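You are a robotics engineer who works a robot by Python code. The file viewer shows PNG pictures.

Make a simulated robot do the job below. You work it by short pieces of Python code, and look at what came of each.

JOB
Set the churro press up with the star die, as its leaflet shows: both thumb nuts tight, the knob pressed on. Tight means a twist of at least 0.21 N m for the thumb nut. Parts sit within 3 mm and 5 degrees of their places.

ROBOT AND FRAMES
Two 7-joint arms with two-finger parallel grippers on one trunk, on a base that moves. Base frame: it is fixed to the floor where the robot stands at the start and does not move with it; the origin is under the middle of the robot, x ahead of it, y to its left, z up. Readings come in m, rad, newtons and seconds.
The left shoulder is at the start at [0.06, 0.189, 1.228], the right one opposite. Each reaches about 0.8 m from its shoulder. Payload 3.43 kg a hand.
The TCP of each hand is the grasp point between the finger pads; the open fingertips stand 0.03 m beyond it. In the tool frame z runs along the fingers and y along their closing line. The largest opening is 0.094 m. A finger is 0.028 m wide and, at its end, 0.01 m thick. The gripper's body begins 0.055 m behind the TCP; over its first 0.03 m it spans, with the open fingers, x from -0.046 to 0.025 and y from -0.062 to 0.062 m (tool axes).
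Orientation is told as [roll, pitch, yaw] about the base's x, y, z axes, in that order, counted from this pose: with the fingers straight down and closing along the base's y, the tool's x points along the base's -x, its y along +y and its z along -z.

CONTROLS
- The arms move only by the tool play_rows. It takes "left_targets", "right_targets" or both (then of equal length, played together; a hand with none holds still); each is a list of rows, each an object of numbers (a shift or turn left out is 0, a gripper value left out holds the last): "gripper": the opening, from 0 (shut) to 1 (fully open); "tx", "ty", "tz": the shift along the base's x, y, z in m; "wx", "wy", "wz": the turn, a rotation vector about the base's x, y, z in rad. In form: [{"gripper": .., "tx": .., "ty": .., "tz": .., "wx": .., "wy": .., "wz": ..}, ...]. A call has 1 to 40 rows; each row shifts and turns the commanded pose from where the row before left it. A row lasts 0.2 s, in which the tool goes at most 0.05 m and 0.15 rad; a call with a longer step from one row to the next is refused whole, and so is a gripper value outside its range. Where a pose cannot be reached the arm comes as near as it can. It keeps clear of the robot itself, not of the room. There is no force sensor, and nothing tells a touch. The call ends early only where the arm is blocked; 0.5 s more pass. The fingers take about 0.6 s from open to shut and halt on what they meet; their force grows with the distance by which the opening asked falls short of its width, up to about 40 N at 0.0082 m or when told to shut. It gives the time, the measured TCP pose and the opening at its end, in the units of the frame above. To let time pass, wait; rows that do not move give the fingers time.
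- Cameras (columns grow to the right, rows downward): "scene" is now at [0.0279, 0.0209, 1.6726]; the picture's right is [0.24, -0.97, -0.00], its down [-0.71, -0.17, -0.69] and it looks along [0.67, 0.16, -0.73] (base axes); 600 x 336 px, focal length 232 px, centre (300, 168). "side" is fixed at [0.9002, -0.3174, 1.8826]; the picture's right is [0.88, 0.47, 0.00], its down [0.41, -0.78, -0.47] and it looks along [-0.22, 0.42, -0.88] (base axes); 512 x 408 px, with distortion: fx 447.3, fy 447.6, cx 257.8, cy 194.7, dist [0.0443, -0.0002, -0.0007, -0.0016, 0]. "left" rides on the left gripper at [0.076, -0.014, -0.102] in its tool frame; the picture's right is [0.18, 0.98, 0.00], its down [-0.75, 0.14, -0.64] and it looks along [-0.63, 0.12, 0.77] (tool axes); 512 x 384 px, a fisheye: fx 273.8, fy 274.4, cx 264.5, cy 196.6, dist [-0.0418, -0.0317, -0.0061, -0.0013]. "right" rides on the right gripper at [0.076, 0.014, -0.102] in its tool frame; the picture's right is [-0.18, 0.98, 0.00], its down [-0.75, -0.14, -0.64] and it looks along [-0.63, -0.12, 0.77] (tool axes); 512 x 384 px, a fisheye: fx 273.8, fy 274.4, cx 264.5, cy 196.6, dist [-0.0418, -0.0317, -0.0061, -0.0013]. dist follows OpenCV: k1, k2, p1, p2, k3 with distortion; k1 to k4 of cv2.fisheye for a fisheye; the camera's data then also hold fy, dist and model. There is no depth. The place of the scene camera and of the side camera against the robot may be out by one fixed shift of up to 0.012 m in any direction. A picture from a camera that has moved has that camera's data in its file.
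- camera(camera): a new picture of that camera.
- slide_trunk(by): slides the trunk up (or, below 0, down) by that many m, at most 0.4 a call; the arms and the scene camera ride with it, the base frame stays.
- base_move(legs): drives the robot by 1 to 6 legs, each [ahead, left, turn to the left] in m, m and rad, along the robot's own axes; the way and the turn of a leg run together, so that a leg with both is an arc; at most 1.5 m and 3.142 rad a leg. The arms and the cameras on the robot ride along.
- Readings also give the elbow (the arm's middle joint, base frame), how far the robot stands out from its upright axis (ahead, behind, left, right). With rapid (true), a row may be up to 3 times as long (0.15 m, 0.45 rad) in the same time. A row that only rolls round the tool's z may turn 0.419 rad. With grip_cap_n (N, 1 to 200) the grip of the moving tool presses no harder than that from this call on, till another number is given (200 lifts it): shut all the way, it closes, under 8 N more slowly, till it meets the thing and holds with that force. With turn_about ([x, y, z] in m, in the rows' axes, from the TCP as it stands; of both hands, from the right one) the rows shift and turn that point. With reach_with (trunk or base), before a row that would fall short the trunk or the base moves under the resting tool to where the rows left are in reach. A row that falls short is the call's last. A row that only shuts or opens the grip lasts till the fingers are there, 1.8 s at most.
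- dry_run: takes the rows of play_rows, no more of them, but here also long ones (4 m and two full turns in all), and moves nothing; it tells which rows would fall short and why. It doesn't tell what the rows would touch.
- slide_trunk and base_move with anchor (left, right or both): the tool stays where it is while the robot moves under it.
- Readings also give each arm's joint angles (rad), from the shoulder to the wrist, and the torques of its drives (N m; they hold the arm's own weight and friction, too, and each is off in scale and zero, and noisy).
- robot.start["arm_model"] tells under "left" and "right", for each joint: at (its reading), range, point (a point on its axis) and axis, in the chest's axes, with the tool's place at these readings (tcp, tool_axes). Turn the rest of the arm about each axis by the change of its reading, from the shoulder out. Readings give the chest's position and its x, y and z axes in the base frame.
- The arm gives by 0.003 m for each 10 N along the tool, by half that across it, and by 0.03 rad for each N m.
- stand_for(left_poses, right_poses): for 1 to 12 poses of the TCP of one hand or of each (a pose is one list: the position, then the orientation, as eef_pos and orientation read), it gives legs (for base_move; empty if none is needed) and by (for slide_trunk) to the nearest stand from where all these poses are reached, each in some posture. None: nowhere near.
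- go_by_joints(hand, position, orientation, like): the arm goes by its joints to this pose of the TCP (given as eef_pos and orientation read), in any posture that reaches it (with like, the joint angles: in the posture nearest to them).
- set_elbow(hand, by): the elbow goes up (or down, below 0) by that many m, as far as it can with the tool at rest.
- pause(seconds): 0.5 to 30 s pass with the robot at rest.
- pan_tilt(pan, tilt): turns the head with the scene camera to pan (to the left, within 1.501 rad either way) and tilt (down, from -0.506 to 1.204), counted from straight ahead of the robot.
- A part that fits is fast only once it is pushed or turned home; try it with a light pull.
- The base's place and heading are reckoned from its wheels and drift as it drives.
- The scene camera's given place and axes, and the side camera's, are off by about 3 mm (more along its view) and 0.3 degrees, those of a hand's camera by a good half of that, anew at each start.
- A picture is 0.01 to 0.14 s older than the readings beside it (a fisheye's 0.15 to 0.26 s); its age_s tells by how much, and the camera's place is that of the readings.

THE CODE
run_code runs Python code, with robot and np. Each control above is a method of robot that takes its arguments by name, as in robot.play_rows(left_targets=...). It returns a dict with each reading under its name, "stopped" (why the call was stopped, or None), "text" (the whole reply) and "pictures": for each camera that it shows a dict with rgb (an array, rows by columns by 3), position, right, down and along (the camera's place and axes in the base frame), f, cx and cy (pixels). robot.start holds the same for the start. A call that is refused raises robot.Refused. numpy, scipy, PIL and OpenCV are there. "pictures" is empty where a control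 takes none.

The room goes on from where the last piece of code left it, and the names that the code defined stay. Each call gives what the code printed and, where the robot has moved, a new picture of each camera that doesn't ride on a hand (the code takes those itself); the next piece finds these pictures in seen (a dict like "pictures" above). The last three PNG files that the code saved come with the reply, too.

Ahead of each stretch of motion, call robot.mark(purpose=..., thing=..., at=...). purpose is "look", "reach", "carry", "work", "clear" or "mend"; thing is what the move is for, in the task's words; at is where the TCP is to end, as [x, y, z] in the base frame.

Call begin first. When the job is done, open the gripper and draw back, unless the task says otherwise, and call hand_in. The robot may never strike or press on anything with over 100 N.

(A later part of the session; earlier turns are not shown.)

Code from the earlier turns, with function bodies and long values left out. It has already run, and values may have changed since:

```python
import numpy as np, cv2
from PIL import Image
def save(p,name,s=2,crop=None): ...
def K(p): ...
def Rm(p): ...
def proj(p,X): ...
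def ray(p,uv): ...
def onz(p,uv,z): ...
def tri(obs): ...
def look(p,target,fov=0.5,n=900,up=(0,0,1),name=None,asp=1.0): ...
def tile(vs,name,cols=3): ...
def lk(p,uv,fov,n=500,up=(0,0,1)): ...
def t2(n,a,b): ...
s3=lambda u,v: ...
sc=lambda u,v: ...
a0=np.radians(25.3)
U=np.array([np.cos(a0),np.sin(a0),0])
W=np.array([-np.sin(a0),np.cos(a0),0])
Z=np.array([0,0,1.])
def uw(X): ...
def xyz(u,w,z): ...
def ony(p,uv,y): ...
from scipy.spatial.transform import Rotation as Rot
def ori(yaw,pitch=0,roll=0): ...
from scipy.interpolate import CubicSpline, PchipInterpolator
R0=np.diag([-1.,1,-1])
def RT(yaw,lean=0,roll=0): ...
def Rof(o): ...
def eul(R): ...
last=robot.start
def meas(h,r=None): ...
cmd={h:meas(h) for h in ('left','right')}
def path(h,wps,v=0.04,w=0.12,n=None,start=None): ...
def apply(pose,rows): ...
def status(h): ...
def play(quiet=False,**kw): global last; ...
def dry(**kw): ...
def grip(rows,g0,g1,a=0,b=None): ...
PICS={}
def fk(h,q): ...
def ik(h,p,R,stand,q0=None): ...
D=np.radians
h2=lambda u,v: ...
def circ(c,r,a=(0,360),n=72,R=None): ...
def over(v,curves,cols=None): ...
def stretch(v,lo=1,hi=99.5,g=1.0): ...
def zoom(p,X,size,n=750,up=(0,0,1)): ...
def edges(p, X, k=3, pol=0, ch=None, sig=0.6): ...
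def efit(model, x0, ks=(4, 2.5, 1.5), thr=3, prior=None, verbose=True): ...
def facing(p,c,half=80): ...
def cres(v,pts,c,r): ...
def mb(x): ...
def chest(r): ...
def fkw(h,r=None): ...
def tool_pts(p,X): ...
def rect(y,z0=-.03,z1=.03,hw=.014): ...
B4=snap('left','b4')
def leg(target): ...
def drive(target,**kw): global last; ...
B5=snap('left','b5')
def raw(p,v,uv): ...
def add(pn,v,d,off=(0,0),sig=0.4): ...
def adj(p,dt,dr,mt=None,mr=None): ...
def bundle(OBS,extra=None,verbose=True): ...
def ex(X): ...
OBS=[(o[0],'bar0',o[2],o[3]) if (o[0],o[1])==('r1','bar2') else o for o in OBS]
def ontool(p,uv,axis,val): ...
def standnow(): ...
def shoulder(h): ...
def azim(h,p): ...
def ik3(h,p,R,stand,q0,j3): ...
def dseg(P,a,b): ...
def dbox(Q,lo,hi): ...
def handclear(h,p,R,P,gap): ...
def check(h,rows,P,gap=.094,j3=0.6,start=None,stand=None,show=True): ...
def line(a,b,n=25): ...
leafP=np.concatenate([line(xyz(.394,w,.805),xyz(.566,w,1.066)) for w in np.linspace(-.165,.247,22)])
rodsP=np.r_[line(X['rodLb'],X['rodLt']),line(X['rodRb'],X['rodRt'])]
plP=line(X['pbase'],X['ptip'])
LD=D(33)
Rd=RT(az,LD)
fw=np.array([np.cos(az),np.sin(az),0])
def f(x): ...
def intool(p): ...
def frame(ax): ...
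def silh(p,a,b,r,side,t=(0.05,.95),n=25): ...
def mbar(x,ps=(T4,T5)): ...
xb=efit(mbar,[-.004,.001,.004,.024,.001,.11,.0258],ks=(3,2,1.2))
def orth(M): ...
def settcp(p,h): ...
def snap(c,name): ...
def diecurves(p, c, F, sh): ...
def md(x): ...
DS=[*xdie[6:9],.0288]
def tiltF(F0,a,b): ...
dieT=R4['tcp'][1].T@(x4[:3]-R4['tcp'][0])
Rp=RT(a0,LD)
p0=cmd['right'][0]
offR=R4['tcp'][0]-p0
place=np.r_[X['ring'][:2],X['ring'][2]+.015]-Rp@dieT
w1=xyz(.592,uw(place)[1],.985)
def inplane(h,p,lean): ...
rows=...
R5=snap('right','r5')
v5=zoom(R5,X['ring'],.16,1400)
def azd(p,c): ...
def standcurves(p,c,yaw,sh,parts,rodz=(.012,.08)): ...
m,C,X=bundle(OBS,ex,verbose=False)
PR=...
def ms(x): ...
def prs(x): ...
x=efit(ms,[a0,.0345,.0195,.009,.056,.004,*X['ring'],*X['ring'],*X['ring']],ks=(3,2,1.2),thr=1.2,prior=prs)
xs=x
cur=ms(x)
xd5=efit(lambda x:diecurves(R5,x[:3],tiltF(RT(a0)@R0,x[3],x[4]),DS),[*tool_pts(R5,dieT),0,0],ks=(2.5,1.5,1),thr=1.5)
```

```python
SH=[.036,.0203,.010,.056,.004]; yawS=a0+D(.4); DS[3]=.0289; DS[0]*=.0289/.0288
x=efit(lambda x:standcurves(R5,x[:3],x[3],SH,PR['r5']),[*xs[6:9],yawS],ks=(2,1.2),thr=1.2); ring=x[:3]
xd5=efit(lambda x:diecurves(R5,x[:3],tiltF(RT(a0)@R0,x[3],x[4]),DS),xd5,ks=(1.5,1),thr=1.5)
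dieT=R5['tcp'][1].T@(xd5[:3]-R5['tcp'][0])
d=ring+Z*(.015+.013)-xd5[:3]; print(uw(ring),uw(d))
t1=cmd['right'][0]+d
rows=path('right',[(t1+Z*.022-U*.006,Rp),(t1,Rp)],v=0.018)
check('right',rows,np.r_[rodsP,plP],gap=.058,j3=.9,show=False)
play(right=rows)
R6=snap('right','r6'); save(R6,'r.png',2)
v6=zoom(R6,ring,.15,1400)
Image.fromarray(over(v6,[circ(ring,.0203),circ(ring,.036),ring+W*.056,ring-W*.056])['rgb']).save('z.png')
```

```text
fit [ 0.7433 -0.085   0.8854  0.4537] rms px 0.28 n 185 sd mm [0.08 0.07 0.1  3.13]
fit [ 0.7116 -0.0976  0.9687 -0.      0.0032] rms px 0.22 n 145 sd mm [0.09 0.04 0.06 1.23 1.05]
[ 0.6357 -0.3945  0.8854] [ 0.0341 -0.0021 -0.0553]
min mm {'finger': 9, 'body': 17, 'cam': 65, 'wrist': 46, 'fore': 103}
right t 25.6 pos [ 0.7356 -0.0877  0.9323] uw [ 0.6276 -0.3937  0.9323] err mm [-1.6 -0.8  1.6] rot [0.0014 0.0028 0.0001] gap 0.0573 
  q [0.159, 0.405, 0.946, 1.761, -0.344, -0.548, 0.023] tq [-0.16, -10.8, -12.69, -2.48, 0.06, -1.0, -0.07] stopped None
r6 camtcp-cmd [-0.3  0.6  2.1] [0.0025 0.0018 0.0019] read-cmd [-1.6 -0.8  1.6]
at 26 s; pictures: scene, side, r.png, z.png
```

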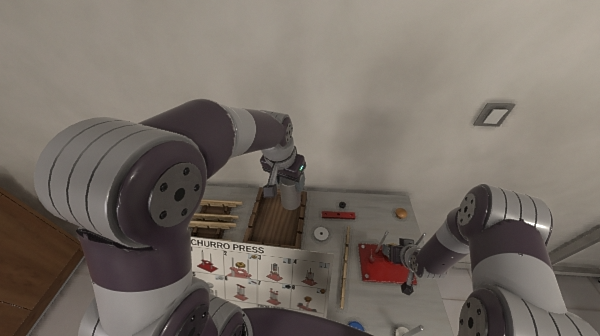

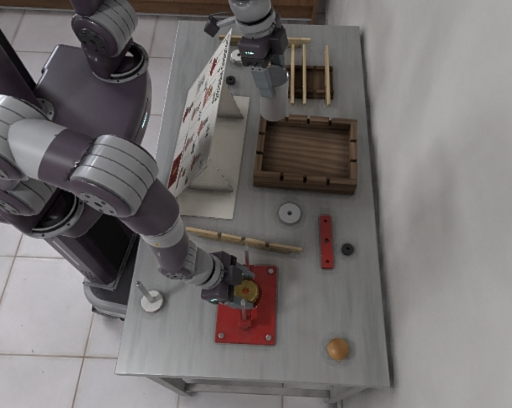

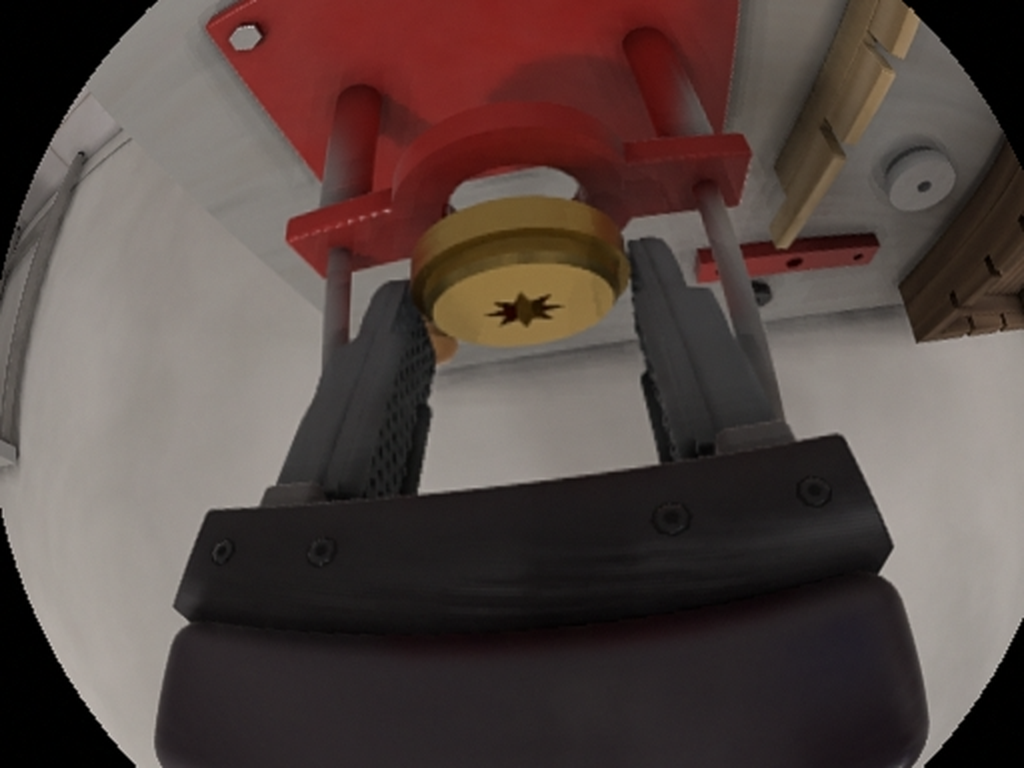

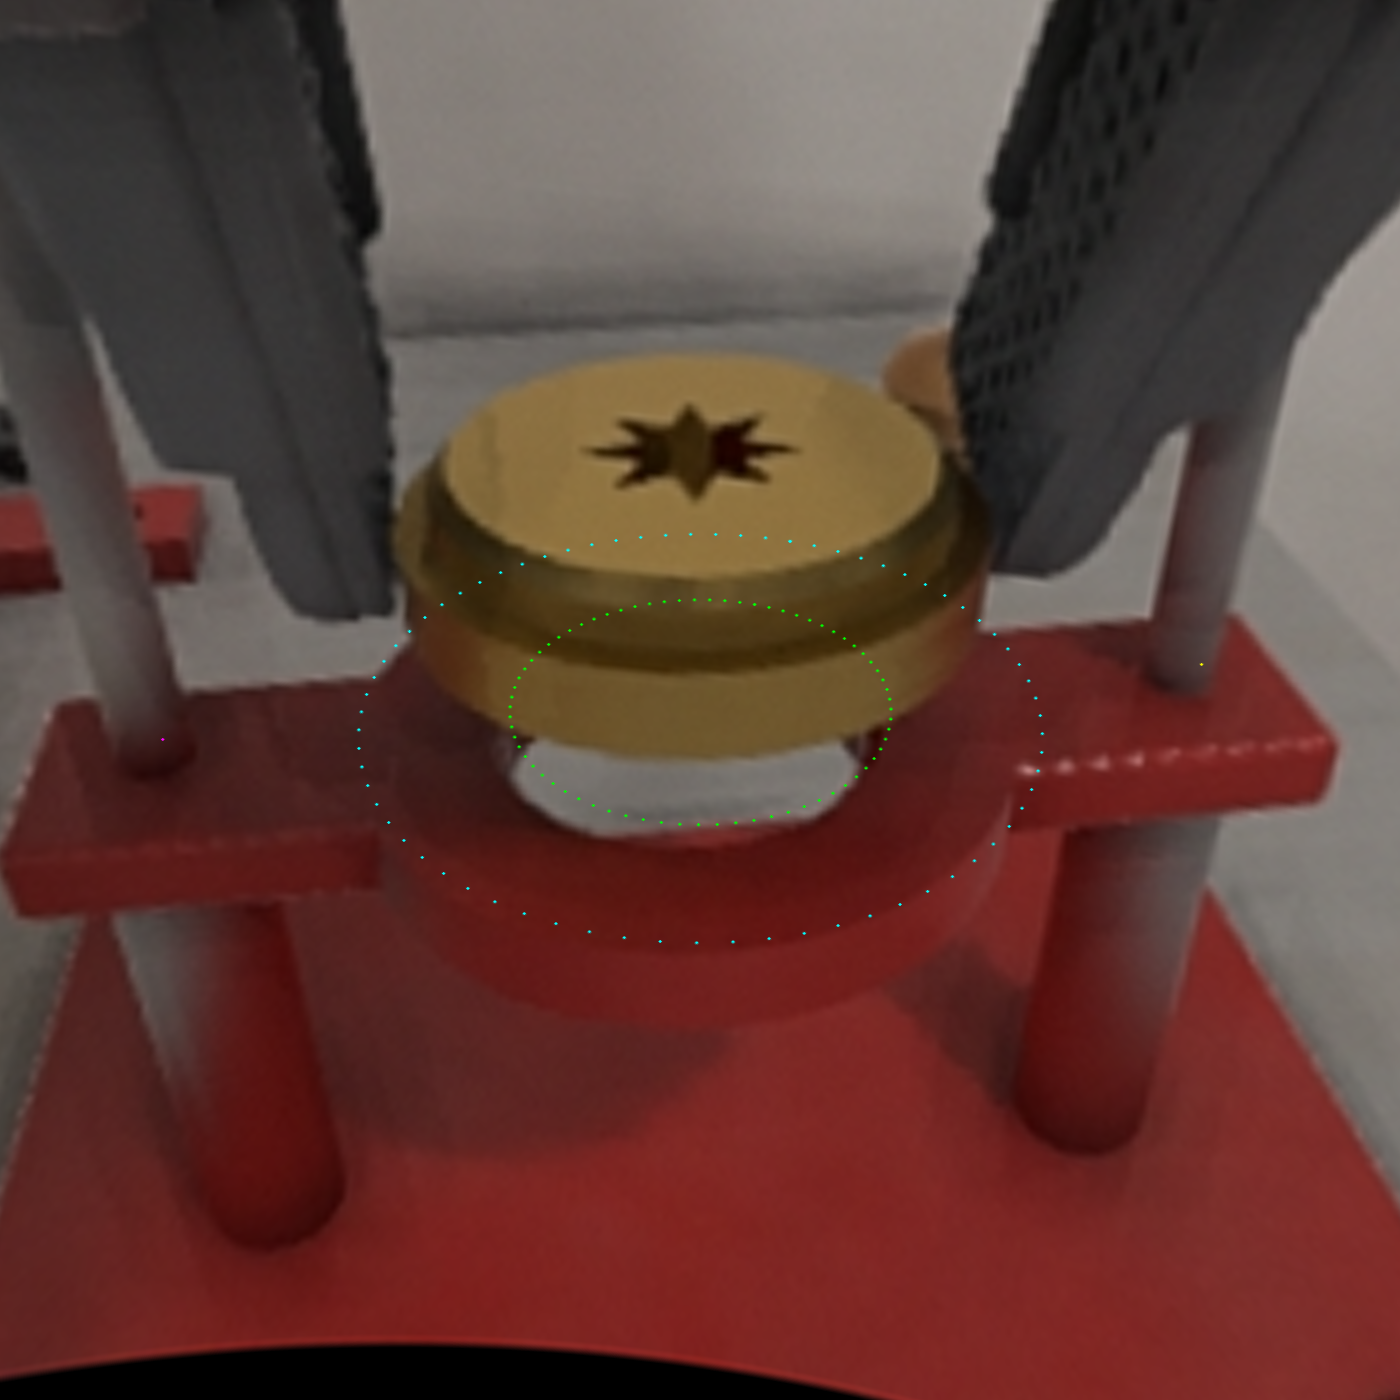

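```python
PR6=dict(ot=45,ob=55,L=(.012,.045),R=(.012,.03))
def m6(x): return standcurves(R6,x[:3],x[3],SH,PR6)
x6=efit(m6,[*(ring+W*.0015-Z*.001),a0+D(.5)],ks=(2.5,1.8,1.2),thr=1.0,prior=lambda x:(x[3]-a0-D(.5))/.003)
def mdie(p): return lambda x:diecurves(p,x[:3],tiltF(RT(a0)@R0,x[3],x[4]),DS)
xd6=efit(mdie(R6),[*tool_pts(R6,dieT),0,0],ks=(2,1.5,1),thr=1.5)
print('die in tool',R6['tcp'][1].T@(xd6[:3]-R6['tcp'][0]),dieT)
print('ring',uw(x6[:3]),'ring-die',uw(x6[:3]+Z*.015-xd6[:3])*1e3)
Image.fromarray(over(v6,[c[1] for c in m6(x6)+mdie(R6)(xd6)]+[circ(x6[:3],.0203)])['rgb']).save('z.png')
```

```text
fit [ 0.7443 -0.0829  0.8825  0.4506] rms px 0.28 n 141 sd mm [0.06 0.04 0.08 0.86]
fit [ 0.7436 -0.0841  0.9145  0.0004  0.0018] rms px 0.22 n 143 sd mm [0.1  0.04 0.06 1.3  1.12]
die in tool [ 0.0041 -0.0009  0.0192] [ 0.0041 -0.0009  0.0192]
ring [ 0.6375 -0.393   0.8825] ring-die [  1.1134   0.8097 -17.0392]
at 26 s; pictures: z.png
```

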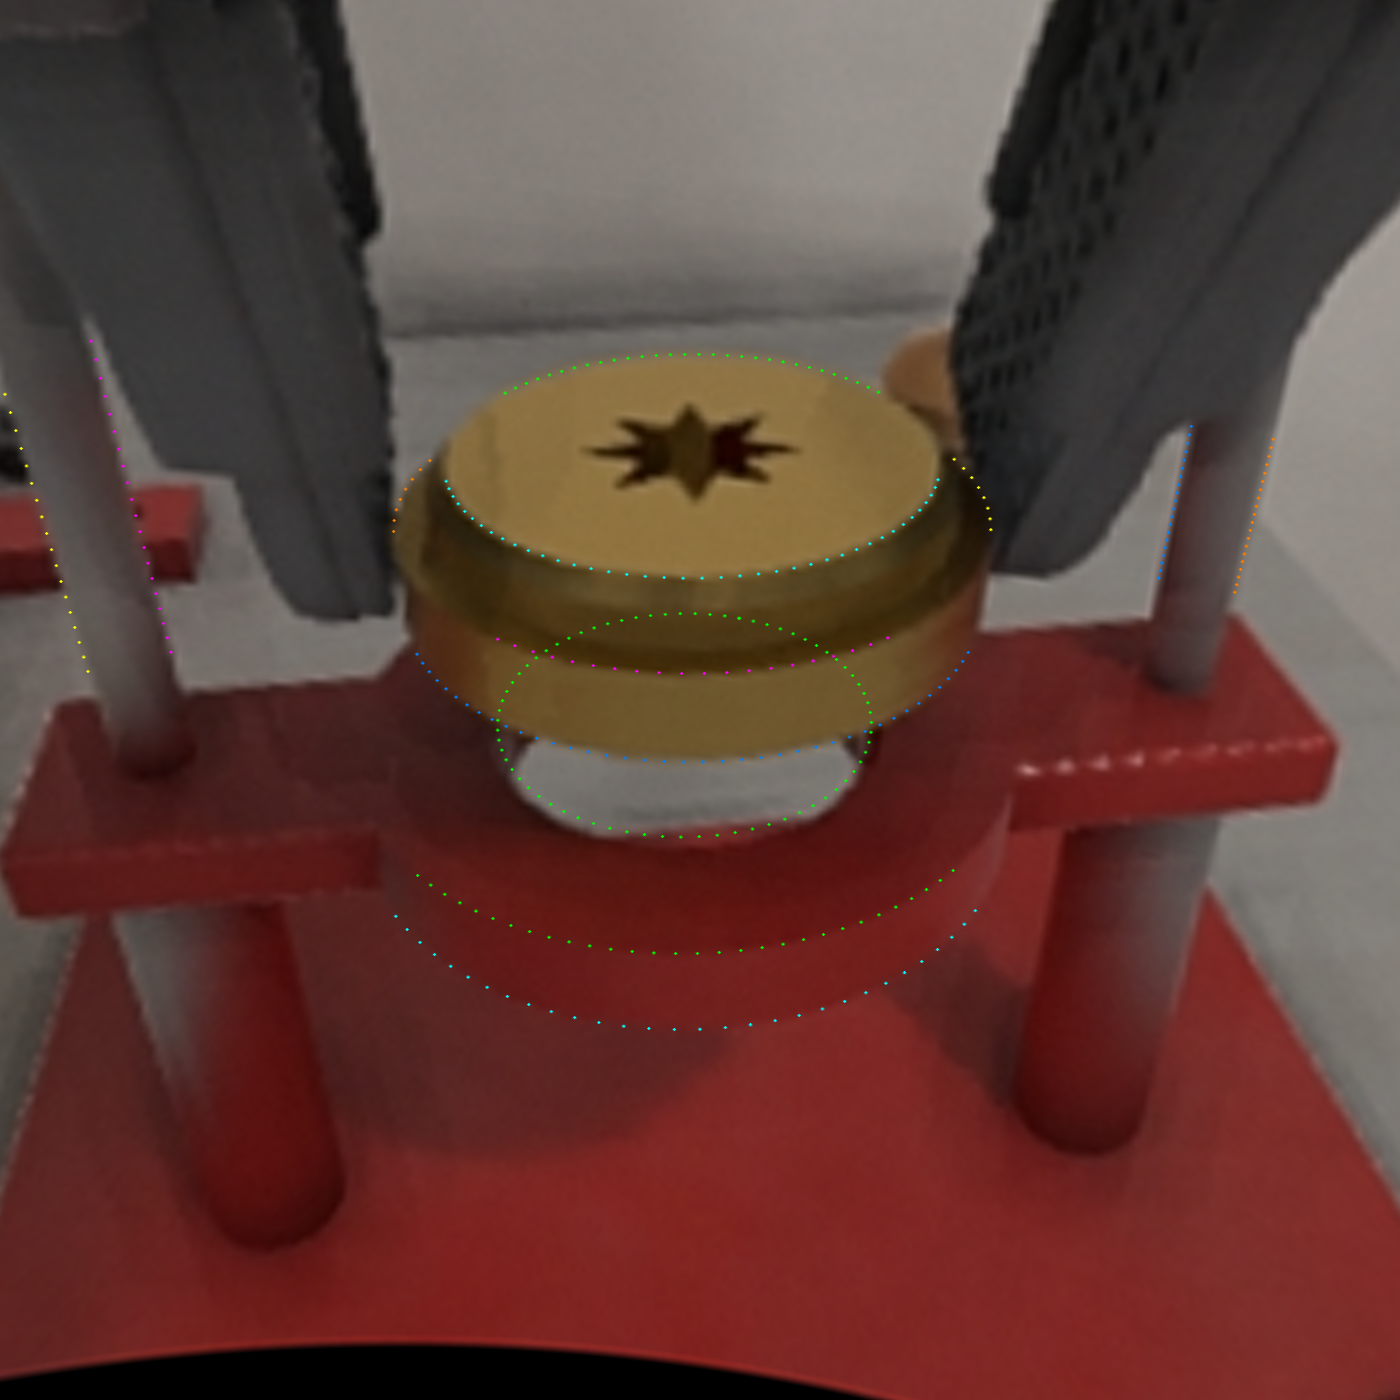

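```python
t2_=cmd['right'][0]+xyz(.0008,.0008,-.0158)
rows=path('right',[(cmd['right'][0]+xyz(.0008,.0008,-.007),Rp),(t2_,Rp)],v=0.005)
print(len(rows)); play(right=rows)
R7=snap('right','r7')
def m7(x): return standcurves(R7,x[:3],x[3],SH,dict(ot=45,ob=55,L=(.012,.03),R=(.008,.02)))
g0=x6[:3]+(R7['tcp'][0]-cmd['right'][0])-(R6['tcp'][0]-R6['cmd'][0])
x7=efit(m7,[*g0,a0+D(.5)],ks=(3,1.8,1.2),thr=1.0,prior=lambda x:(x[3]-a0-D(.5))/.003)
xd7=efit(mdie(R7),[*tool_pts(R7,dieT),0,0],ks=(2,1.5,1),thr=1.5)
print('die in tool',R7['tcp'][1].T@(xd7[:3]-R7['tcp'][0]),dieT)
print('ring',uw(x7[:3]),'ring-die',uw(x7[:3]+Z*.015-xd7[:3])*1e3)
v7=zoom(R7,ring,.15,1400)
Image.fromarray(over(v7,[c[1] for c in m7(x7)+mdie(R7)(xd7)]+[circ(x7[:3],.029,facing(R7,ring),20)])['rgb']).save('z.png')
```

```text
5
right t 27.0 pos [ 0.7356 -0.0861  0.9189] uw [ 0.6282 -0.3922  0.9189] err mm [-2.  -0.2  4. ] rot [ 0.0036 -0.0017 -0.0009] gap 0.0573 
  q [0.157, 0.454, 0.962, 1.719, -0.333, -0.572, 0.01] tq [0.35, -9.27, -10.64, -1.38, -0.24, -0.36, 0.07] stopped None
r7 camtcp-cmd [-1.1 -1.2  3.1] [ 0.0044 -0.0015  0.001 ] read-cmd [-2.  -0.2  4. ]
fit [ 0.7433 -0.0844  0.8851  0.4508] rms px 0.3 n 135 sd mm [0.06 0.05 0.07 1.03]
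fit [ 0.7433 -0.0847  0.8997 -0.0008 -0.0006] rms px 0.26 n 144 sd mm [0.12 0.05 0.07 1.49 1.37]
die in tool [ 0.004  -0.0009  0.0192] [ 0.0041 -0.0009  0.0192]
ring [ 0.6359 -0.3939  0.8851] ring-die [0.1034 0.2837 0.4424]
at 27 s; pictures: scene, side, z.png
```

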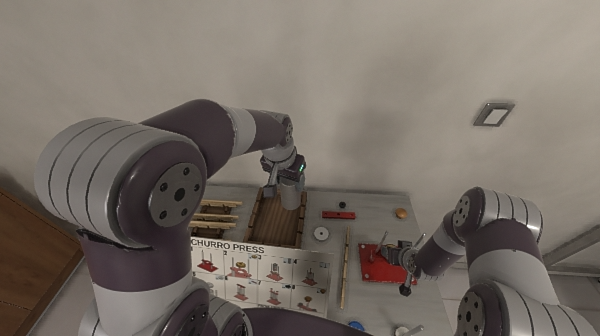

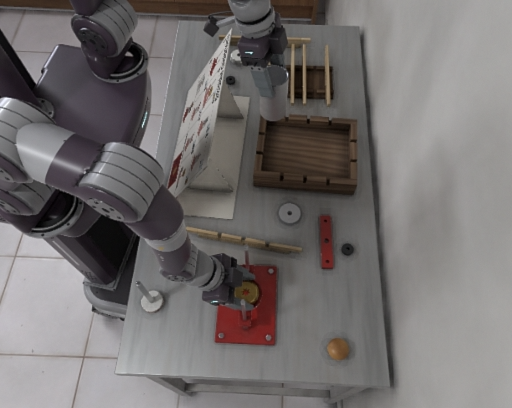

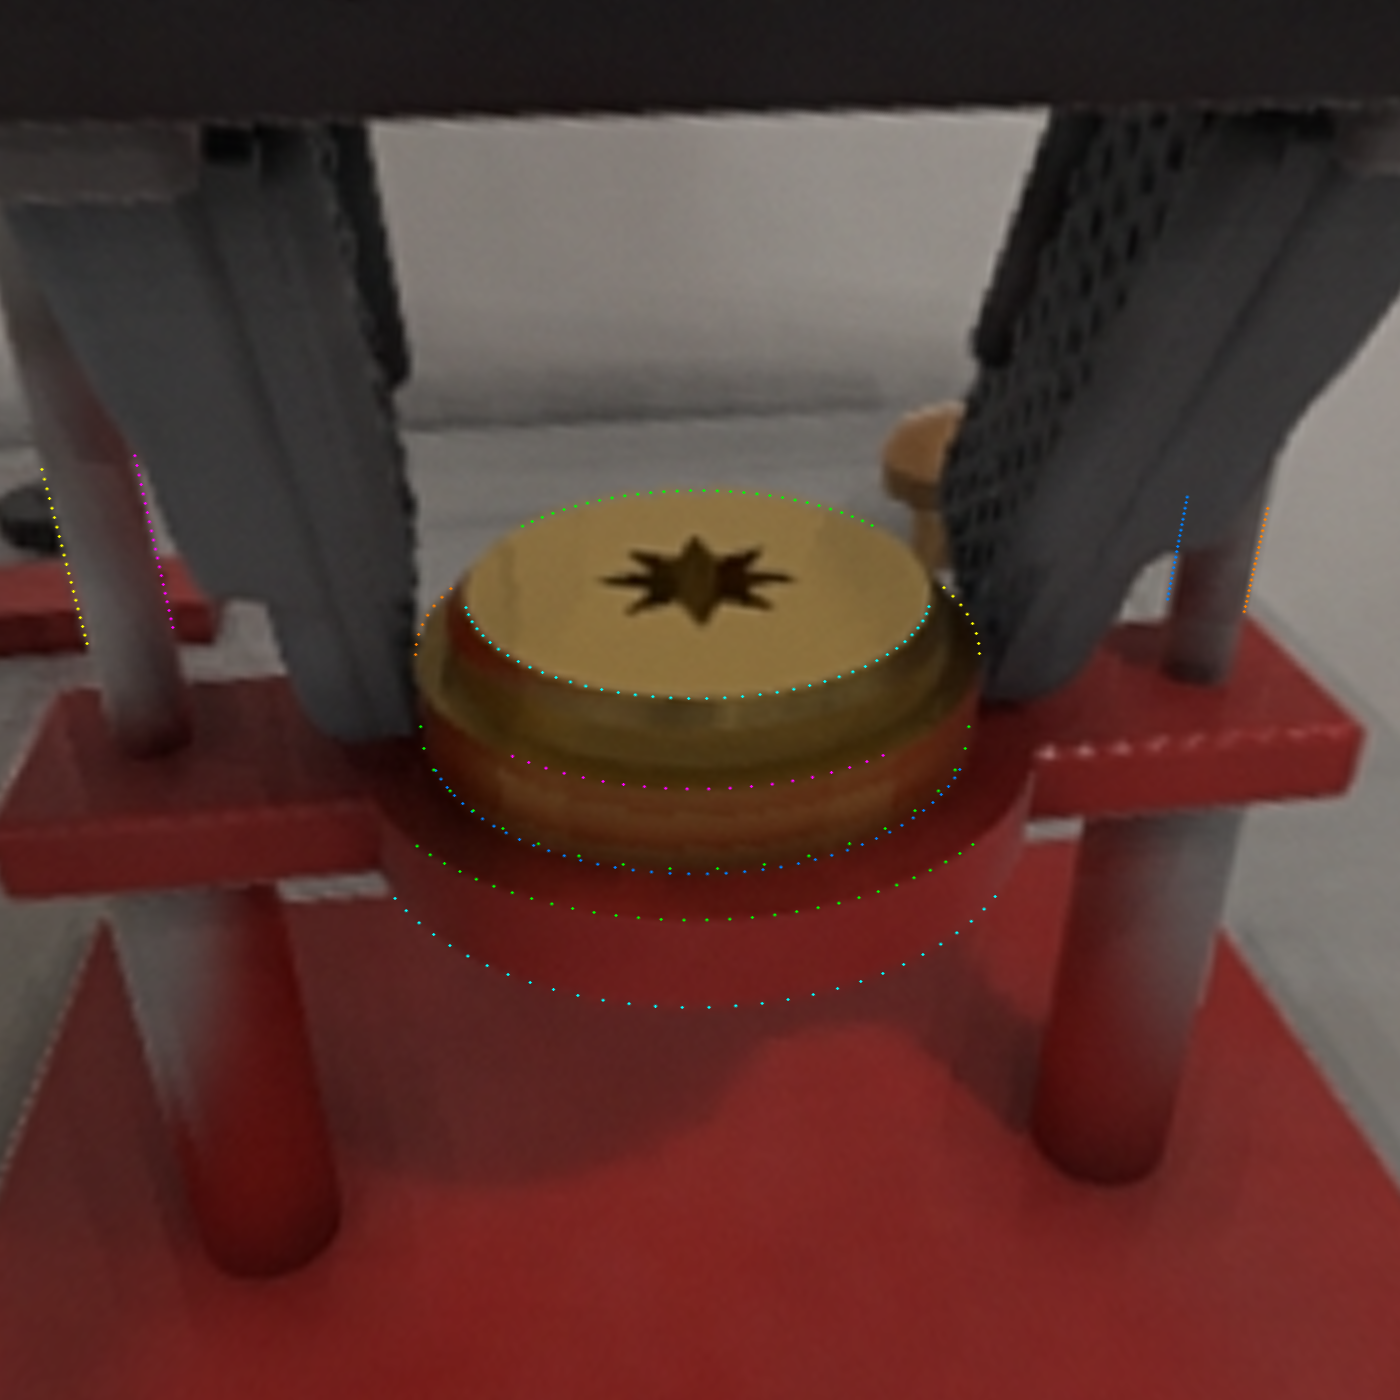

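```python
ringW=np.mean([ring,x7[:3],x6[:3]],0); ringW[2]=0.885; print(uw(ringW))
rodsP=np.r_[line(ringW+W*.056,ringW+W*.056+Z*.147),line(ringW-W*.056,ringW-W*.056+Z*.147)]
plP=line(X['pbase'],X['ptip'])
p0=cmd['right'][0]
LP=D(10); Rpl=RT(a0+D(45),LP)
ptip=X['ptip'].copy()
gp=ptip-np.r_[Rpl[:2,2]*.012,0]-Z*.004
rows=[dict(gripper=.064/.094),dict()]+path('right',[(p0+xyz(-.012,0,.016),Rp),(p0+xyz(-.06,-.002,.07),RT(a0,D(30))),(xyz(.49,-.402,1.035),RT(a0+D(22),D(19))),(gp+Z*.065,Rpl)],v=0.035)
grip(rows,.064,.04,8)
check('right',rows,np.r_[rodsP,plP],gap=.058,j3=.95); dry(right=rows)
dry(right=rows+path('right',[(gp,Rpl)],start=apply(cmd['right'],rows)))
```

```text
[ 0.6364 -0.3938  0.885 ]
[ 0.63  -0.393  0.915] [ 0.15  0.48  0.95  1.7  -0.32 -0.57  0.01] 0.0 {'finger': 6, 'body': 15, 'cam': 65, 'wrist': 44, 'fore': 95}
[ 0.63  -0.393  0.915] [ 0.15  0.48  0.95  1.7  -0.32 -0.57  0.01] 0.0 {'finger': 6, 'body': 15, 'cam': 65, 'wrist': 44, 'fore': 95}
[ 0.625 -0.393  0.922] [ 0.16  0.45  0.95  1.74 -0.33 -0.57  0.  ] 0.0 {'finger': 6, 'body': 20, 'cam': 60, 'wrist': 49, 'fore': 102}
[ 0.609 -0.393  0.942] [ 0.18  0.36  0.95  1.83 -0.35 -0.57  0.  ] 0.0 {'finger': 12, 'body': 35, 'cam': 51, 'wrist': 63, 'fore': 123}
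[ 0.589 -0.394  0.966] [ 0.21  0.23  0.95  1.93 -0.39 -0.53  0.02] 0.0 {'finger': 23, 'body': 50, 'cam': 52, 'wrist': 86, 'fore': 150}
[ 0.568 -0.395  0.986] [ 0.23  0.12  0.95  2.02 -0.45 -0.47  0.05] 0.0 {'finger': 42, 'body': 69, 'cam': 62, 'wrist': 108, 'fore': 167}
[ 0.549 -0.397  1.003] [ 0.28  0.01  0.94  2.08 -0.61 -0.39  0.13] 0.0 {'finger': 60, 'body': 88, 'cam': 77, 'wrist': 127, 'fore': 184}
[ 0.529 -0.398  1.019] [ 0.34 -0.07  0.92  2.12 -0.98 -0.31  0.35] 0.0 {'finger': 76, 'body': 107, 'cam': 97, 'wrist': 139, 'fore': 203}
[ 0.509 -0.4    1.031] [ 0.4  -0.13  0.9   2.14 -1.49 -0.28  0.68] 0.0 {'finger': 93, 'body': 124, 'cam': 117, 'wrist': 150, 'fore': 218}
[ 0.49  -0.402  1.035] [ 0.45 -0.19  0.91  2.15 -1.87 -0.29  0.91] 0.0 {'finger': 82, 'body': 124, 'cam': 131, 'wrist': 153, 'fore': 226}
[ 0.47  -0.403  1.035] [ 0.49 -0.23  0.93  2.16 -2.09 -0.31  0.99] 0.0 {'finger': 64, 'body': 122, 'cam': 140, 'wrist': 153, 'fore': 228}
[ 0.451 -0.404  1.033] [ 0.53 -0.26  0.94  2.18 -2.25 -0.31  1.01] 0.0 {'finger': 49, 'body': 121, 'cam': 149, 'wrist': 151, 'fore': 228}
[ 0.431 -0.405  1.029] [ 0.57 -0.26  0.95  2.21 -2.36 -0.3   0.97] 0.0 {'finger': 39, 'body': 120, 'cam': 155, 'wrist': 148, 'fore': 226}
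[ 0.416 -0.406  1.023] [ 0.6  -0.26  0.95  2.23 -2.4  -0.27  0.9 ] 0.0 {'finger': 36, 'body': 117, 'cam': 158, 'wrist': 143, 'fore': 222}
[ 0.41  -0.406  1.019] [ 0.61 -0.25  0.95  2.24 -2.4  -0.26  0.85] 0.0 {'finger': 35, 'body': 115, 'cam': 158, 'wrist': 140, 'fore': 219}
min mm {'finger': 6, 'body': 15, 'cam': 51, 'wrist': 44, 'fore': 95}
every row is in reach
every row is in reach
at 27 s; pictures: scene, side
```

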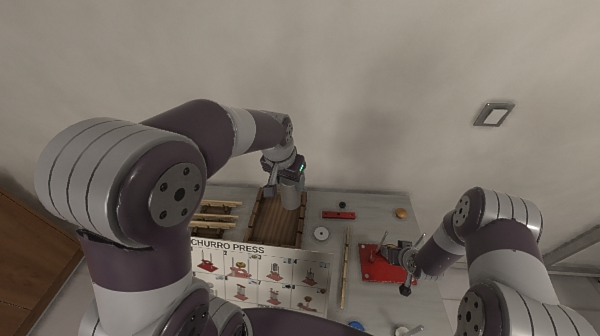

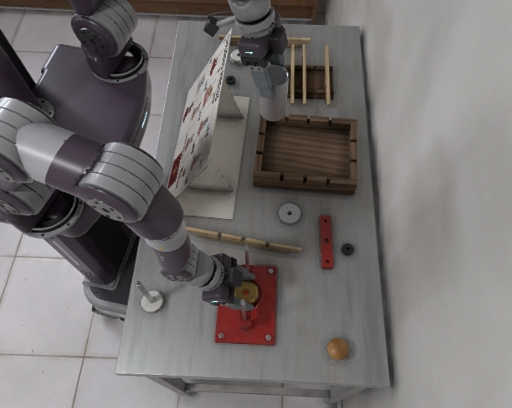

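```python
def Rplane(h,p,lean,spin,daz=0): return RT(azim(h,p)+daz,lean)@Rot.from_euler('z',-spin).as_matrix()
def path2(h,wps,first,v=0.04,w=0.12,start=None):
    # wps: (pos, lean, spin, daz); first: (lean,spin,daz) of the present pose
    p0,R0_=start or cmd[h]
    Q=np.array([np.r_[p0,first]]+[np.r_[x[0],x[1:]] for x in wps])
    Rs=[Rplane(h,q[:3],*q[3:]) for q in Q]
    d=[max(np.linalg.norm(Q[i+1,:3]-Q[i,:3])/v,Rot.from_matrix(Rs[i+1]@Rs[i].T).magnitude()/w,1e-3) for i in range(len(wps))]
    t=np.r_[0,np.cumsum(d)]; f=PchipInterpolator(t,Q); N=int(np.ceil(t[-1]*1.1+1.5))
    while True:
        k=np.arange(N); sp=np.minimum(1,np.minimum(k+.6,N-k-.4)/2.0); s=np.r_[0,np.cumsum(sp)]/sp.sum()*t[-1]
        q=f(s); RR=[R0_]+[Rplane(h,x[:3],*x[3:]) for x in q[1:]]
        dp=np.diff(q[:,:3],axis=0); dr=np.array([Rot.from_matrix(RR[i+1]@RR[i].T).as_rotvec() for i in range(N)])
        if np.linalg.norm(dp,axis=1).max()<0.0495 and np.linalg.norm(dr,axis=1).max()<0.148: break
        N+=1
    return [dict(tx=float(a[0]),ty=float(a[1]),tz=float(a[2]),wx=float(b[0]),wy=float(b[1]),wz=float(b[2])) for a,b in zip(dp,dr)]
gp=ptip-Z*.018; pre=ptip+Z*.055
pa=p0+xyz(-.012,0,.016); pb=p0+xyz(-.055,-.001,.06)
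spin=a0+D(30)-azim('right',pre); print(np.degrees(spin))
rows=[dict(gripper=.064/.094),dict()]+path2('right',[(pa,LD,0,a0-azim('right',pa)),(pb,D(28),0,D(9)),(xyz(.505,-.40,1.02),D(15),D(18),0),(pre,0,spin,0)],(LD,0,a0-azim('right',p0)),v=0.035)
grip(rows,.064,.036,8)
check('right',rows,np.r_[rodsP,plP],gap=.058,j3=.95); dry(right=rows)
e=apply(cmd['right'],rows); Rpl=e[1]
dry(right=rows+path('right',[(gp,Rpl)],start=e))
```

```text
62.59838918918642
[ 0.63  -0.393  0.915] [ 0.15  0.48  0.95  1.7  -0.32 -0.57  0.01] 0.0 {'finger': 6, 'body': 15, 'cam': 65, 'wrist': 44, 'fore': 95}
[ 0.63  -0.393  0.915] [ 0.15  0.48  0.95  1.7  -0.32 -0.57  0.01] 0.0 {'finger': 6, 'body': 15, 'cam': 65, 'wrist': 44, 'fore': 95}
[ 0.625 -0.393  0.922] [ 0.16  0.45  0.95  1.74 -0.33 -0.57  0.  ] 0.0 {'finger': 5, 'body': 20, 'cam': 60, 'wrist': 49, 'fore': 102}
[ 0.609 -0.393  0.942] [ 0.17  0.36  0.95  1.83 -0.33 -0.56  0.  ] 0.0 {'finger': 12, 'body': 35, 'cam': 52, 'wrist': 63, 'fore': 123}
[ 0.587 -0.393  0.964] [ 0.17  0.23  0.95  1.93 -0.28 -0.49  0.02] 0.0 {'finger': 23, 'body': 49, 'cam': 57, 'wrist': 82, 'fore': 146}
[ 0.563 -0.395  0.985] [ 0.17  0.1   0.95  2.02 -0.22 -0.38  0.02] 0.0 {'finger': 45, 'body': 68, 'cam': 74, 'wrist': 104, 'fore': 170}
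[ 0.535 -0.397  1.006] [ 0.17 -0.05  0.95  2.08 -0.13 -0.19 -0.07] 0.0 {'finger': 74, 'body': 92, 'cam': 99, 'wrist': 130, 'fore': 196}
[ 0.51  -0.4    1.019] [ 0.19 -0.15  0.95  2.11 -0.02 -0.04 -0.27] 0.0 {'finger': 99, 'body': 113, 'cam': 120, 'wrist': 148, 'fore': 214}
[ 0.489 -0.401  1.02 ] [ 0.22 -0.18  0.95  2.14 -0.01  0.03 -0.4 ] 0.0 {'finger': 80, 'body': 118, 'cam': 127, 'wrist': 146, 'fore': 219}
[ 0.47  -0.402  1.02 ] [ 0.26 -0.2   0.95  2.16 -0.    0.08 -0.53] 0.0 {'finger': 59, 'body': 115, 'cam': 135, 'wrist': 144, 'fore': 220}
[ 0.452 -0.403  1.019] [ 0.3  -0.22  0.95  2.18 -0.    0.13 -0.67] 0.0 {'finger': 43, 'body': 113, 'cam': 142, 'wrist': 142, 'fore': 219}
[ 0.437 -0.404  1.018] [ 0.33 -0.23  0.95  2.2  -0.    0.16 -0.8 ] 0.0 {'finger': 33, 'body': 113, 'cam': 149, 'wrist': 140, 'fore': 218}
[ 0.423 -0.404  1.016] [ 0.37 -0.23  0.95  2.21 -0.    0.18 -0.94] 0.0 {'finger': 31, 'body': 112, 'cam': 154, 'wrist': 138, 'fore': 217}
[ 0.414 -0.404  1.014] [ 0.39 -0.22  0.95  2.22 -0.    0.18 -1.05] 0.0 {'finger': 30, 'body': 110, 'cam': 156, 'wrist': 135, 'fore': 214}
[ 0.411 -0.404  1.013] [ 0.4  -0.22  0.95  2.23 -0.    0.18 -1.09] 0.0 {'finger': 29, 'body': 109, 'cam': 157, 'wrist': 134, 'fore': 214}
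min mm {'finger': 5, 'body': 15, 'cam': 52, 'wrist': 44, 'fore': 95}
every row is in reach
every row is in reach
at 27 s; pictures: scene, side
```

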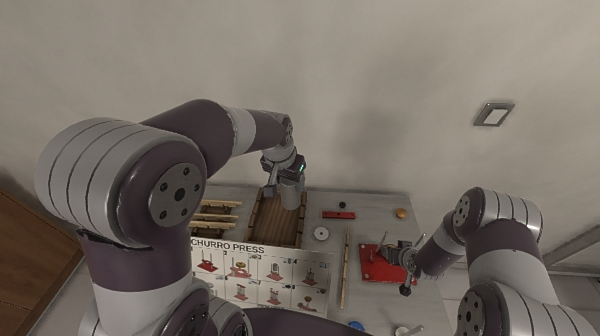

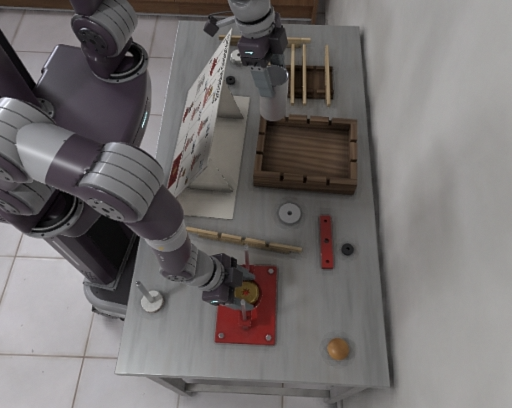

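```python
robot.mark(purpose="clear",thing="star die",at=list(pb))
play(right=rows[:1])
robot.mark(purpose="reach",thing="plunger",at=list(gp))
play(right=rows[2:])
R8=snap('right','r8'); save(R8,'r.png',2); print(last['chest position'])
```

```text
right t 27.6 pos [ 0.7339 -0.088   0.9177] uw [ 0.6259 -0.3932  0.9177] err mm [-3.7 -2.1  2.8] rot [ 0.     -0.     -0.0016] gap 0.0647 
  q [0.157, 0.454, 0.963, 1.717, -0.323, -0.571, 0.003] tq [-0.82, -8.09, -10.5, -2.27, -0.49, -0.48, 0.12] stopped None
right t 30.8 pos [ 0.5419 -0.1897  1.0159] uw [ 0.4089 -0.4031  1.0159] err mm [-2.6  0.1  2.6] rot [ 0.0023  0.0033 -0.0012] gap 0.0362 
  q [0.41, 0.113, 0.545, 2.487, -0.597, -0.003, -0.504] tq [-0.59, -6.03, -7.81, -1.42, 0.05, 0.1, 0.05] stopped None
r8 camtcp-cmd [-1.3 -0.2  1.7] [0.0041 0.0025 0.0013] read-cmd [-2.6  0.1  2.6]
[0.2596, -0.0012, 1.2283]
at 31 s; pictures: scene, side, r.png
```

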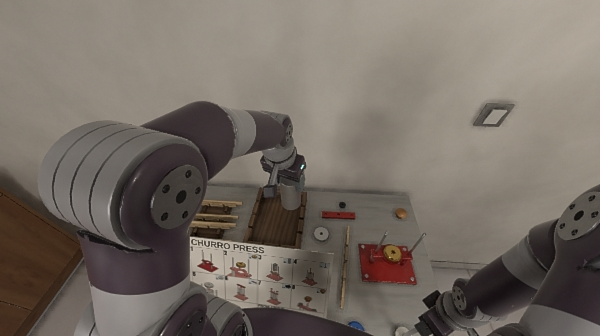

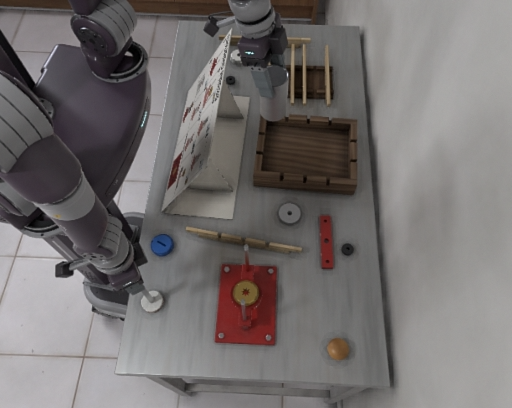

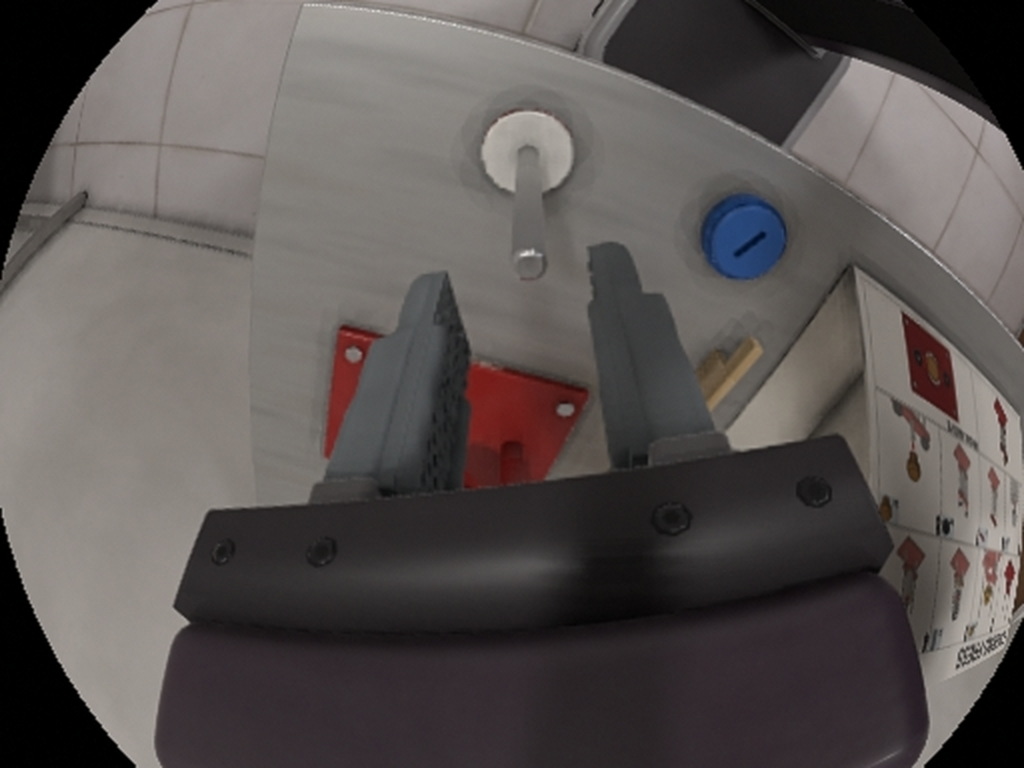

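```python
vp=zoom(R8,X['pbase']+Z*.06,.11,900)
def mpl(p,x,L_=.14,r=.0255,rr=.005,t=(.15,.9)):
    b=x[:3]; top=b+np.array([x[3],x[4],1])*L_; a=azd(p,b)
    return [(p,circ(b,r,(a+30,a+140),20),0),(p,circ(b,r,(a-140,a-30),20),0),(p,silh(p,b,top,rr,1,t),0),(p,silh(p,b,top,rr,-1,t),0)]
add('r8',None,dict(ptip=h2(530,264),pbase=h2(528,154),boltNR=h2(353,355),boltNL=h2(566,409)),sig=.5)
m,C,X=bundle(OBS,ex,verbose=False); print({k:uw(X[k]) for k in ('ring','ptip','pbase')}, C['r8']['position']-R8['position'])
Image.fromarray(over(stretch(vp),[c[1] for c in mpl(R8,[*X['pbase'],0,0])]+[X['ptip']])['rgb']).save('z.png')
# barrel in hand
T4,T5=intool(B4),intool(B5)
xb=efit(mbar,xb,ks=(2,1.2)); bT,bB=xb[:3],xb[3:6]
print('len',np.linalg.norm(bB-bT),'lean',np.degrees(np.arctan2(xb[3]-xb[0],xb[5]-xb[2])),np.degrees(np.arctan2(xb[4]-xb[1],xb[5]-xb[2])))
LB=D(15.2)
azb=azim('left',ringW); Rbp=RT(azb,LB); print(np.degrees(azb-a0))
seat=ringW+Z*.009-Rbp@bB; print('seat tcp',uw(seat))
w2=seat+xyz(-.04,0,.035)
rowsL=path2('left',[(xyz(.61,-.22,1.205),LB,0,0),(xyz(.575,-.35,1.125),LB,0,0),(w2,LB,0,azb-azim('left',w2))],(D(15),0,eul(cmd['left'][1])[2]-azim('left',cmd['left'][0])))
check('left',rowsL+path('left',[(seat+Z*.018,Rbp),(seat,Rbp)],start=apply(cmd['left'],rowsL),v=.02),np.r_[rodsP,leafP],gap=.058,j3=.35)
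pp=cmd['left']; o=[]
for r in rowsL:
    pp=apply(pp,[r]); o.append(int(1e3*(dseg(np.r_[rodsP,leafP],pp[0]+pp[1]@bT,pp[0]+pp[1]@bB).min()-.029)))
print(o); dry(left=rowsL)
```

```text
{'ring': array([ 0.6356, -0.3946,  0.8835]), 'ptip': array([ 0.4102, -0.404 ,  0.9582]), 'pbase': array([ 0.4101, -0.4041,  0.818 ])} [-0.0001 -0.0009 -0.0014]
fit [-0.0067 -0.      0.0059  0.0227 -0.0006  0.109   0.0266] rms px 0.57 n 239 sd mm [0.32 0.09 0.35 0.14 0.1  0.95 0.2 ]
len 0.10723563088718298 lean 15.934243156515656 -0.33213353180657995
-55.65099115170094
seat tcp [ 0.6331 -0.3879  1.0052]
[ 0.668 -0.047  1.213] [-0.14 -0.08  0.35  1.88  0.03  0.73 -0.08] 0.0 {'finger': 140, 'body': 199, 'cam': 203, 'wrist': 231, 'fore': 302}
[ 0.657 -0.076  1.213] [-0.22 -0.07  0.35  1.88  0.02  0.73 -0.06] 0.0 {'finger': 132, 'body': 196, 'cam': 203, 'wrist': 228, 'fore': 301}
[ 0.645 -0.112  1.212] [-0.33 -0.06  0.35  1.87  0.01  0.72 -0.04] 0.0 {'finger': 124, 'body': 193, 'cam': 203, 'wrist': 225, 'fore': 299}
[ 0.633 -0.147  1.21 ] [-0.43 -0.03  0.35  1.84  0.01  0.72 -0.02] 0.0 {'finger': 118, 'body': 190, 'cam': 202, 'wrist': 222, 'fore': 297}
[ 0.622 -0.18   1.208] [-0.52  0.    0.35  1.8   0.    0.73 -0.01] 0.0 {'finger': 118, 'body': 189, 'cam': 201, 'wrist': 219, 'fore': 294}
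[ 0.612 -0.213  1.206] [-0.6   0.05  0.35  1.75  0.    0.73 -0.  ] 0.0 {'finger': 125, 'body': 188, 'cam': 199, 'wrist': 217, 'fore': 291}
[ 0.602 -0.246  1.199] [-0.67  0.11  0.35  1.69  0.    0.73 -0.  ] 0.0 {'finger': 127, 'body': 185, 'cam': 194, 'wrist': 215, 'fore': 287}
[ 0.591 -0.281  1.184] [-0.75  0.18  0.35  1.63  0.    0.71 -0.  ] 0.0 {'finger': 132, 'body': 177, 'cam': 184, 'wrist': 209, 'fore': 278}
[ 0.581 -0.314  1.162] [-0.81  0.28  0.35  1.57  0.    0.68 -0.  ] 0.0 {'finger': 107, 'body': 171, 'cam': 172, 'wrist': 202, 'fore': 266}
[ 0.575 -0.34   1.137] [-0.85  0.37  0.35  1.51  0.    0.65 -0.  ] 0.0 {'finger': 79, 'body': 164, 'cam': 161, 'wrist': 195, 'fore': 253}
[ 0.576 -0.358  1.112] [-0.87  0.46  0.35  1.46 -0.    0.61  0.  ] 0.0 {'finger': 54, 'body': 136, 'cam': 150, 'wrist': 169, 'fore': 239}
[ 0.582 -0.375  1.08 ] [-0.87  0.56  0.35  1.39 -0.01  0.57  0.04] 0.0 {'finger': 29, 'body': 102, 'cam': 139, 'wrist': 138, 'fore': 213}
[ 0.589 -0.385  1.051] [-0.88  0.65  0.35  1.33 -0.03  0.54  0.08] 0.0 {'finger': 23, 'body': 71, 'cam': 133, 'wrist': 110, 'fore': 184}
[ 0.593 -0.388  1.04 ] [-0.87  0.69  0.35  1.3  -0.03  0.53  0.1 ] 0.0 {'finger': 18, 'body': 59, 'cam': 124, 'wrist': 99, 'fore': 172}
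[ 0.602 -0.388  1.04 ] [-0.86  0.7   0.35  1.28 -0.02  0.55  0.07] 0.0 {'finger': 14, 'body': 56, 'cam': 117, 'wrist': 95, 'fore': 169}
[ 0.621 -0.388  1.035] [-0.82  0.74  0.35  1.22 -0.01  0.57  0.03] 0.0 {'finger': 18, 'body': 50, 'cam': 100, 'wrist': 85, 'fore': 160}
[ 0.633 -0.388  1.025] [-0.8   0.78  0.35  1.17  0.    0.57 -0.  ] 0.0 {'finger': 22, 'body': 39, 'cam': 85, 'wrist': 72, 'fore': 147}
[ 0.633 -0.388  1.012] [-0.8   0.81  0.35  1.17  0.    0.55 -0.  ] 0.0 {'finger': 18, 'body': 26, 'cam': 76, 'wrist': 59, 'fore': 135}
[ 0.633 -0.388  1.005] [-0.8   0.82  0.35  1.17  0.    0.54 -0.  ] 0.0 {'finger': 17, 'body': 19, 'cam': 72, 'wrist': 53, 'fore': 128}
min mm {'finger': 14, 'body': 19, 'cam': 72, 'wrist': 53, 'fore': 128}
[84, 74, 62, 50, 42, 49, 68, 48, 29, 29, 34, 37, 39, 38]
every row is in reach
at 31 s; pictures: scene, side, z.png
```

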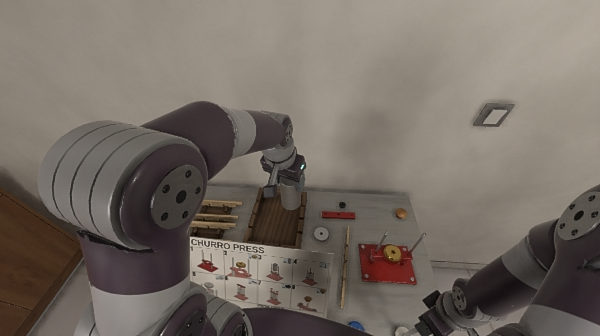

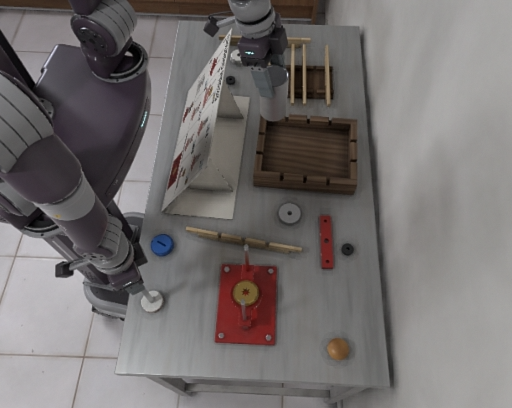

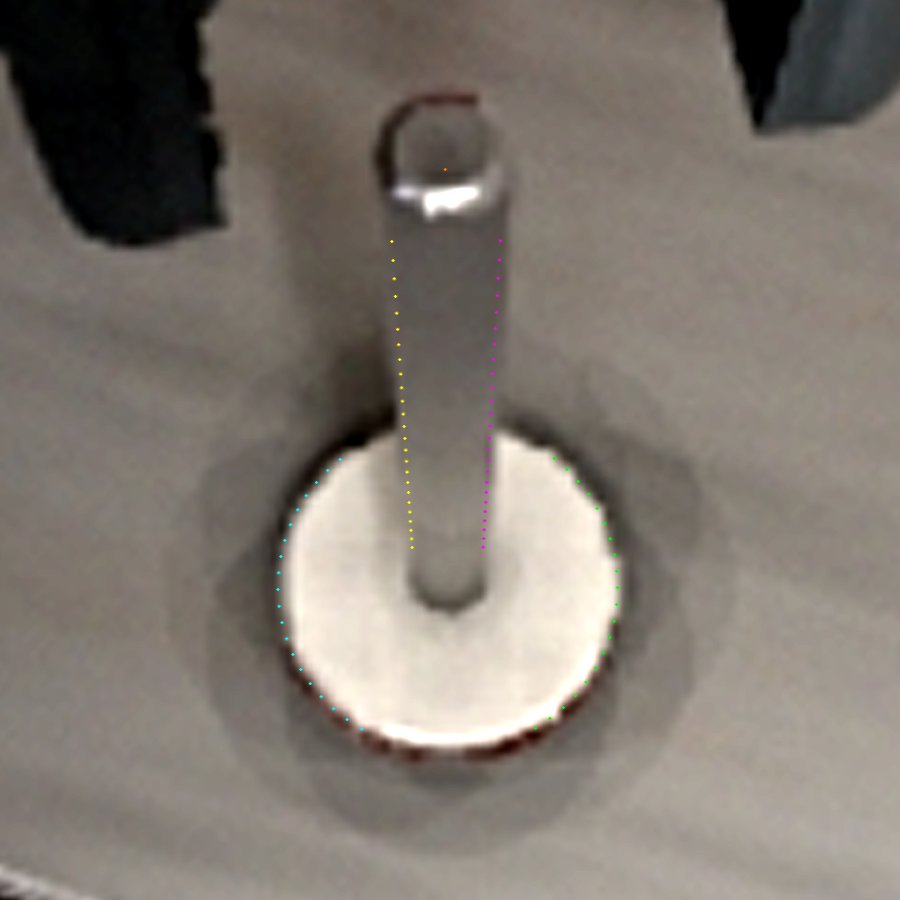

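```python
ptip=X['ptip'].copy()
offR=np.array([-.002,0,.002])
gp=ptip-Z*.018+Rpl[:,1]*.001-offR
rowsR=path('right',[(gp,Rpl)],v=.015); rowsR+= [dict() for _ in range(len(rowsL)-len(rowsR))]
robot.mark(purpose="carry",thing="barrel",at=list(seat))
play(left=rowsL,right=rowsR)
B6=snap('left','b6'); save(B6,'l.png',2); R9=snap('right','r9'); save(R9,'r.png',2); print(last['chest position'])
v=zoom(B6,ringW+Z*.03,.2,1400)
Image.fromarray(over(v,[circ(ringW,.036),circ(ringW+Z*.015,.0235),circ(ringW+Z*.009,.029),rodsP])['rgb']).save('z.png')
```

```text
left t 34.6 pos [ 0.701  -0.0975  1.0429] uw [ 0.5921 -0.3877  1.0429] err mm [-1.  -0.2  2.7] rot [ 0.0011 -0.0038  0.0005] gap 0.0572 
  q [-0.876, 0.665, 0.377, 1.299, -0.045, 0.534, 0.105] tq [0.01, -16.39, -11.66, -6.13, -0.02, -0.53, -0.03] stopped None
right t 34.6 pos [ 0.5428 -0.1892  0.9392] uw [ 0.4099 -0.403   0.9392] err mm [-1.9  0.2  1. ] rot [ 0.0023  0.0033 -0.0032] gap 0.0362 
  q [0.389, -0.115, 1.292, 1.967, -0.579, -0.002, -0.499] tq [-0.27, -4.54, -10.41, -0.79, -0.09, 0.04, 0.0] stopped None
b6 camtcp-cmd [-0.3 -1.3  3.4] [ 0.0026 -0.007  -0.0003] read-cmd [-1.  -0.2  2.7]
r9 camtcp-cmd [-0.6  1.9  1.2] [ 0.0026  0.0022 -0.0012] read-cmd [-1.9  0.2  1. ]
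[0.2587, -0.0041, 1.2293]
at 35 s; pictures: scene, side, l.png, r.png, z.png
```

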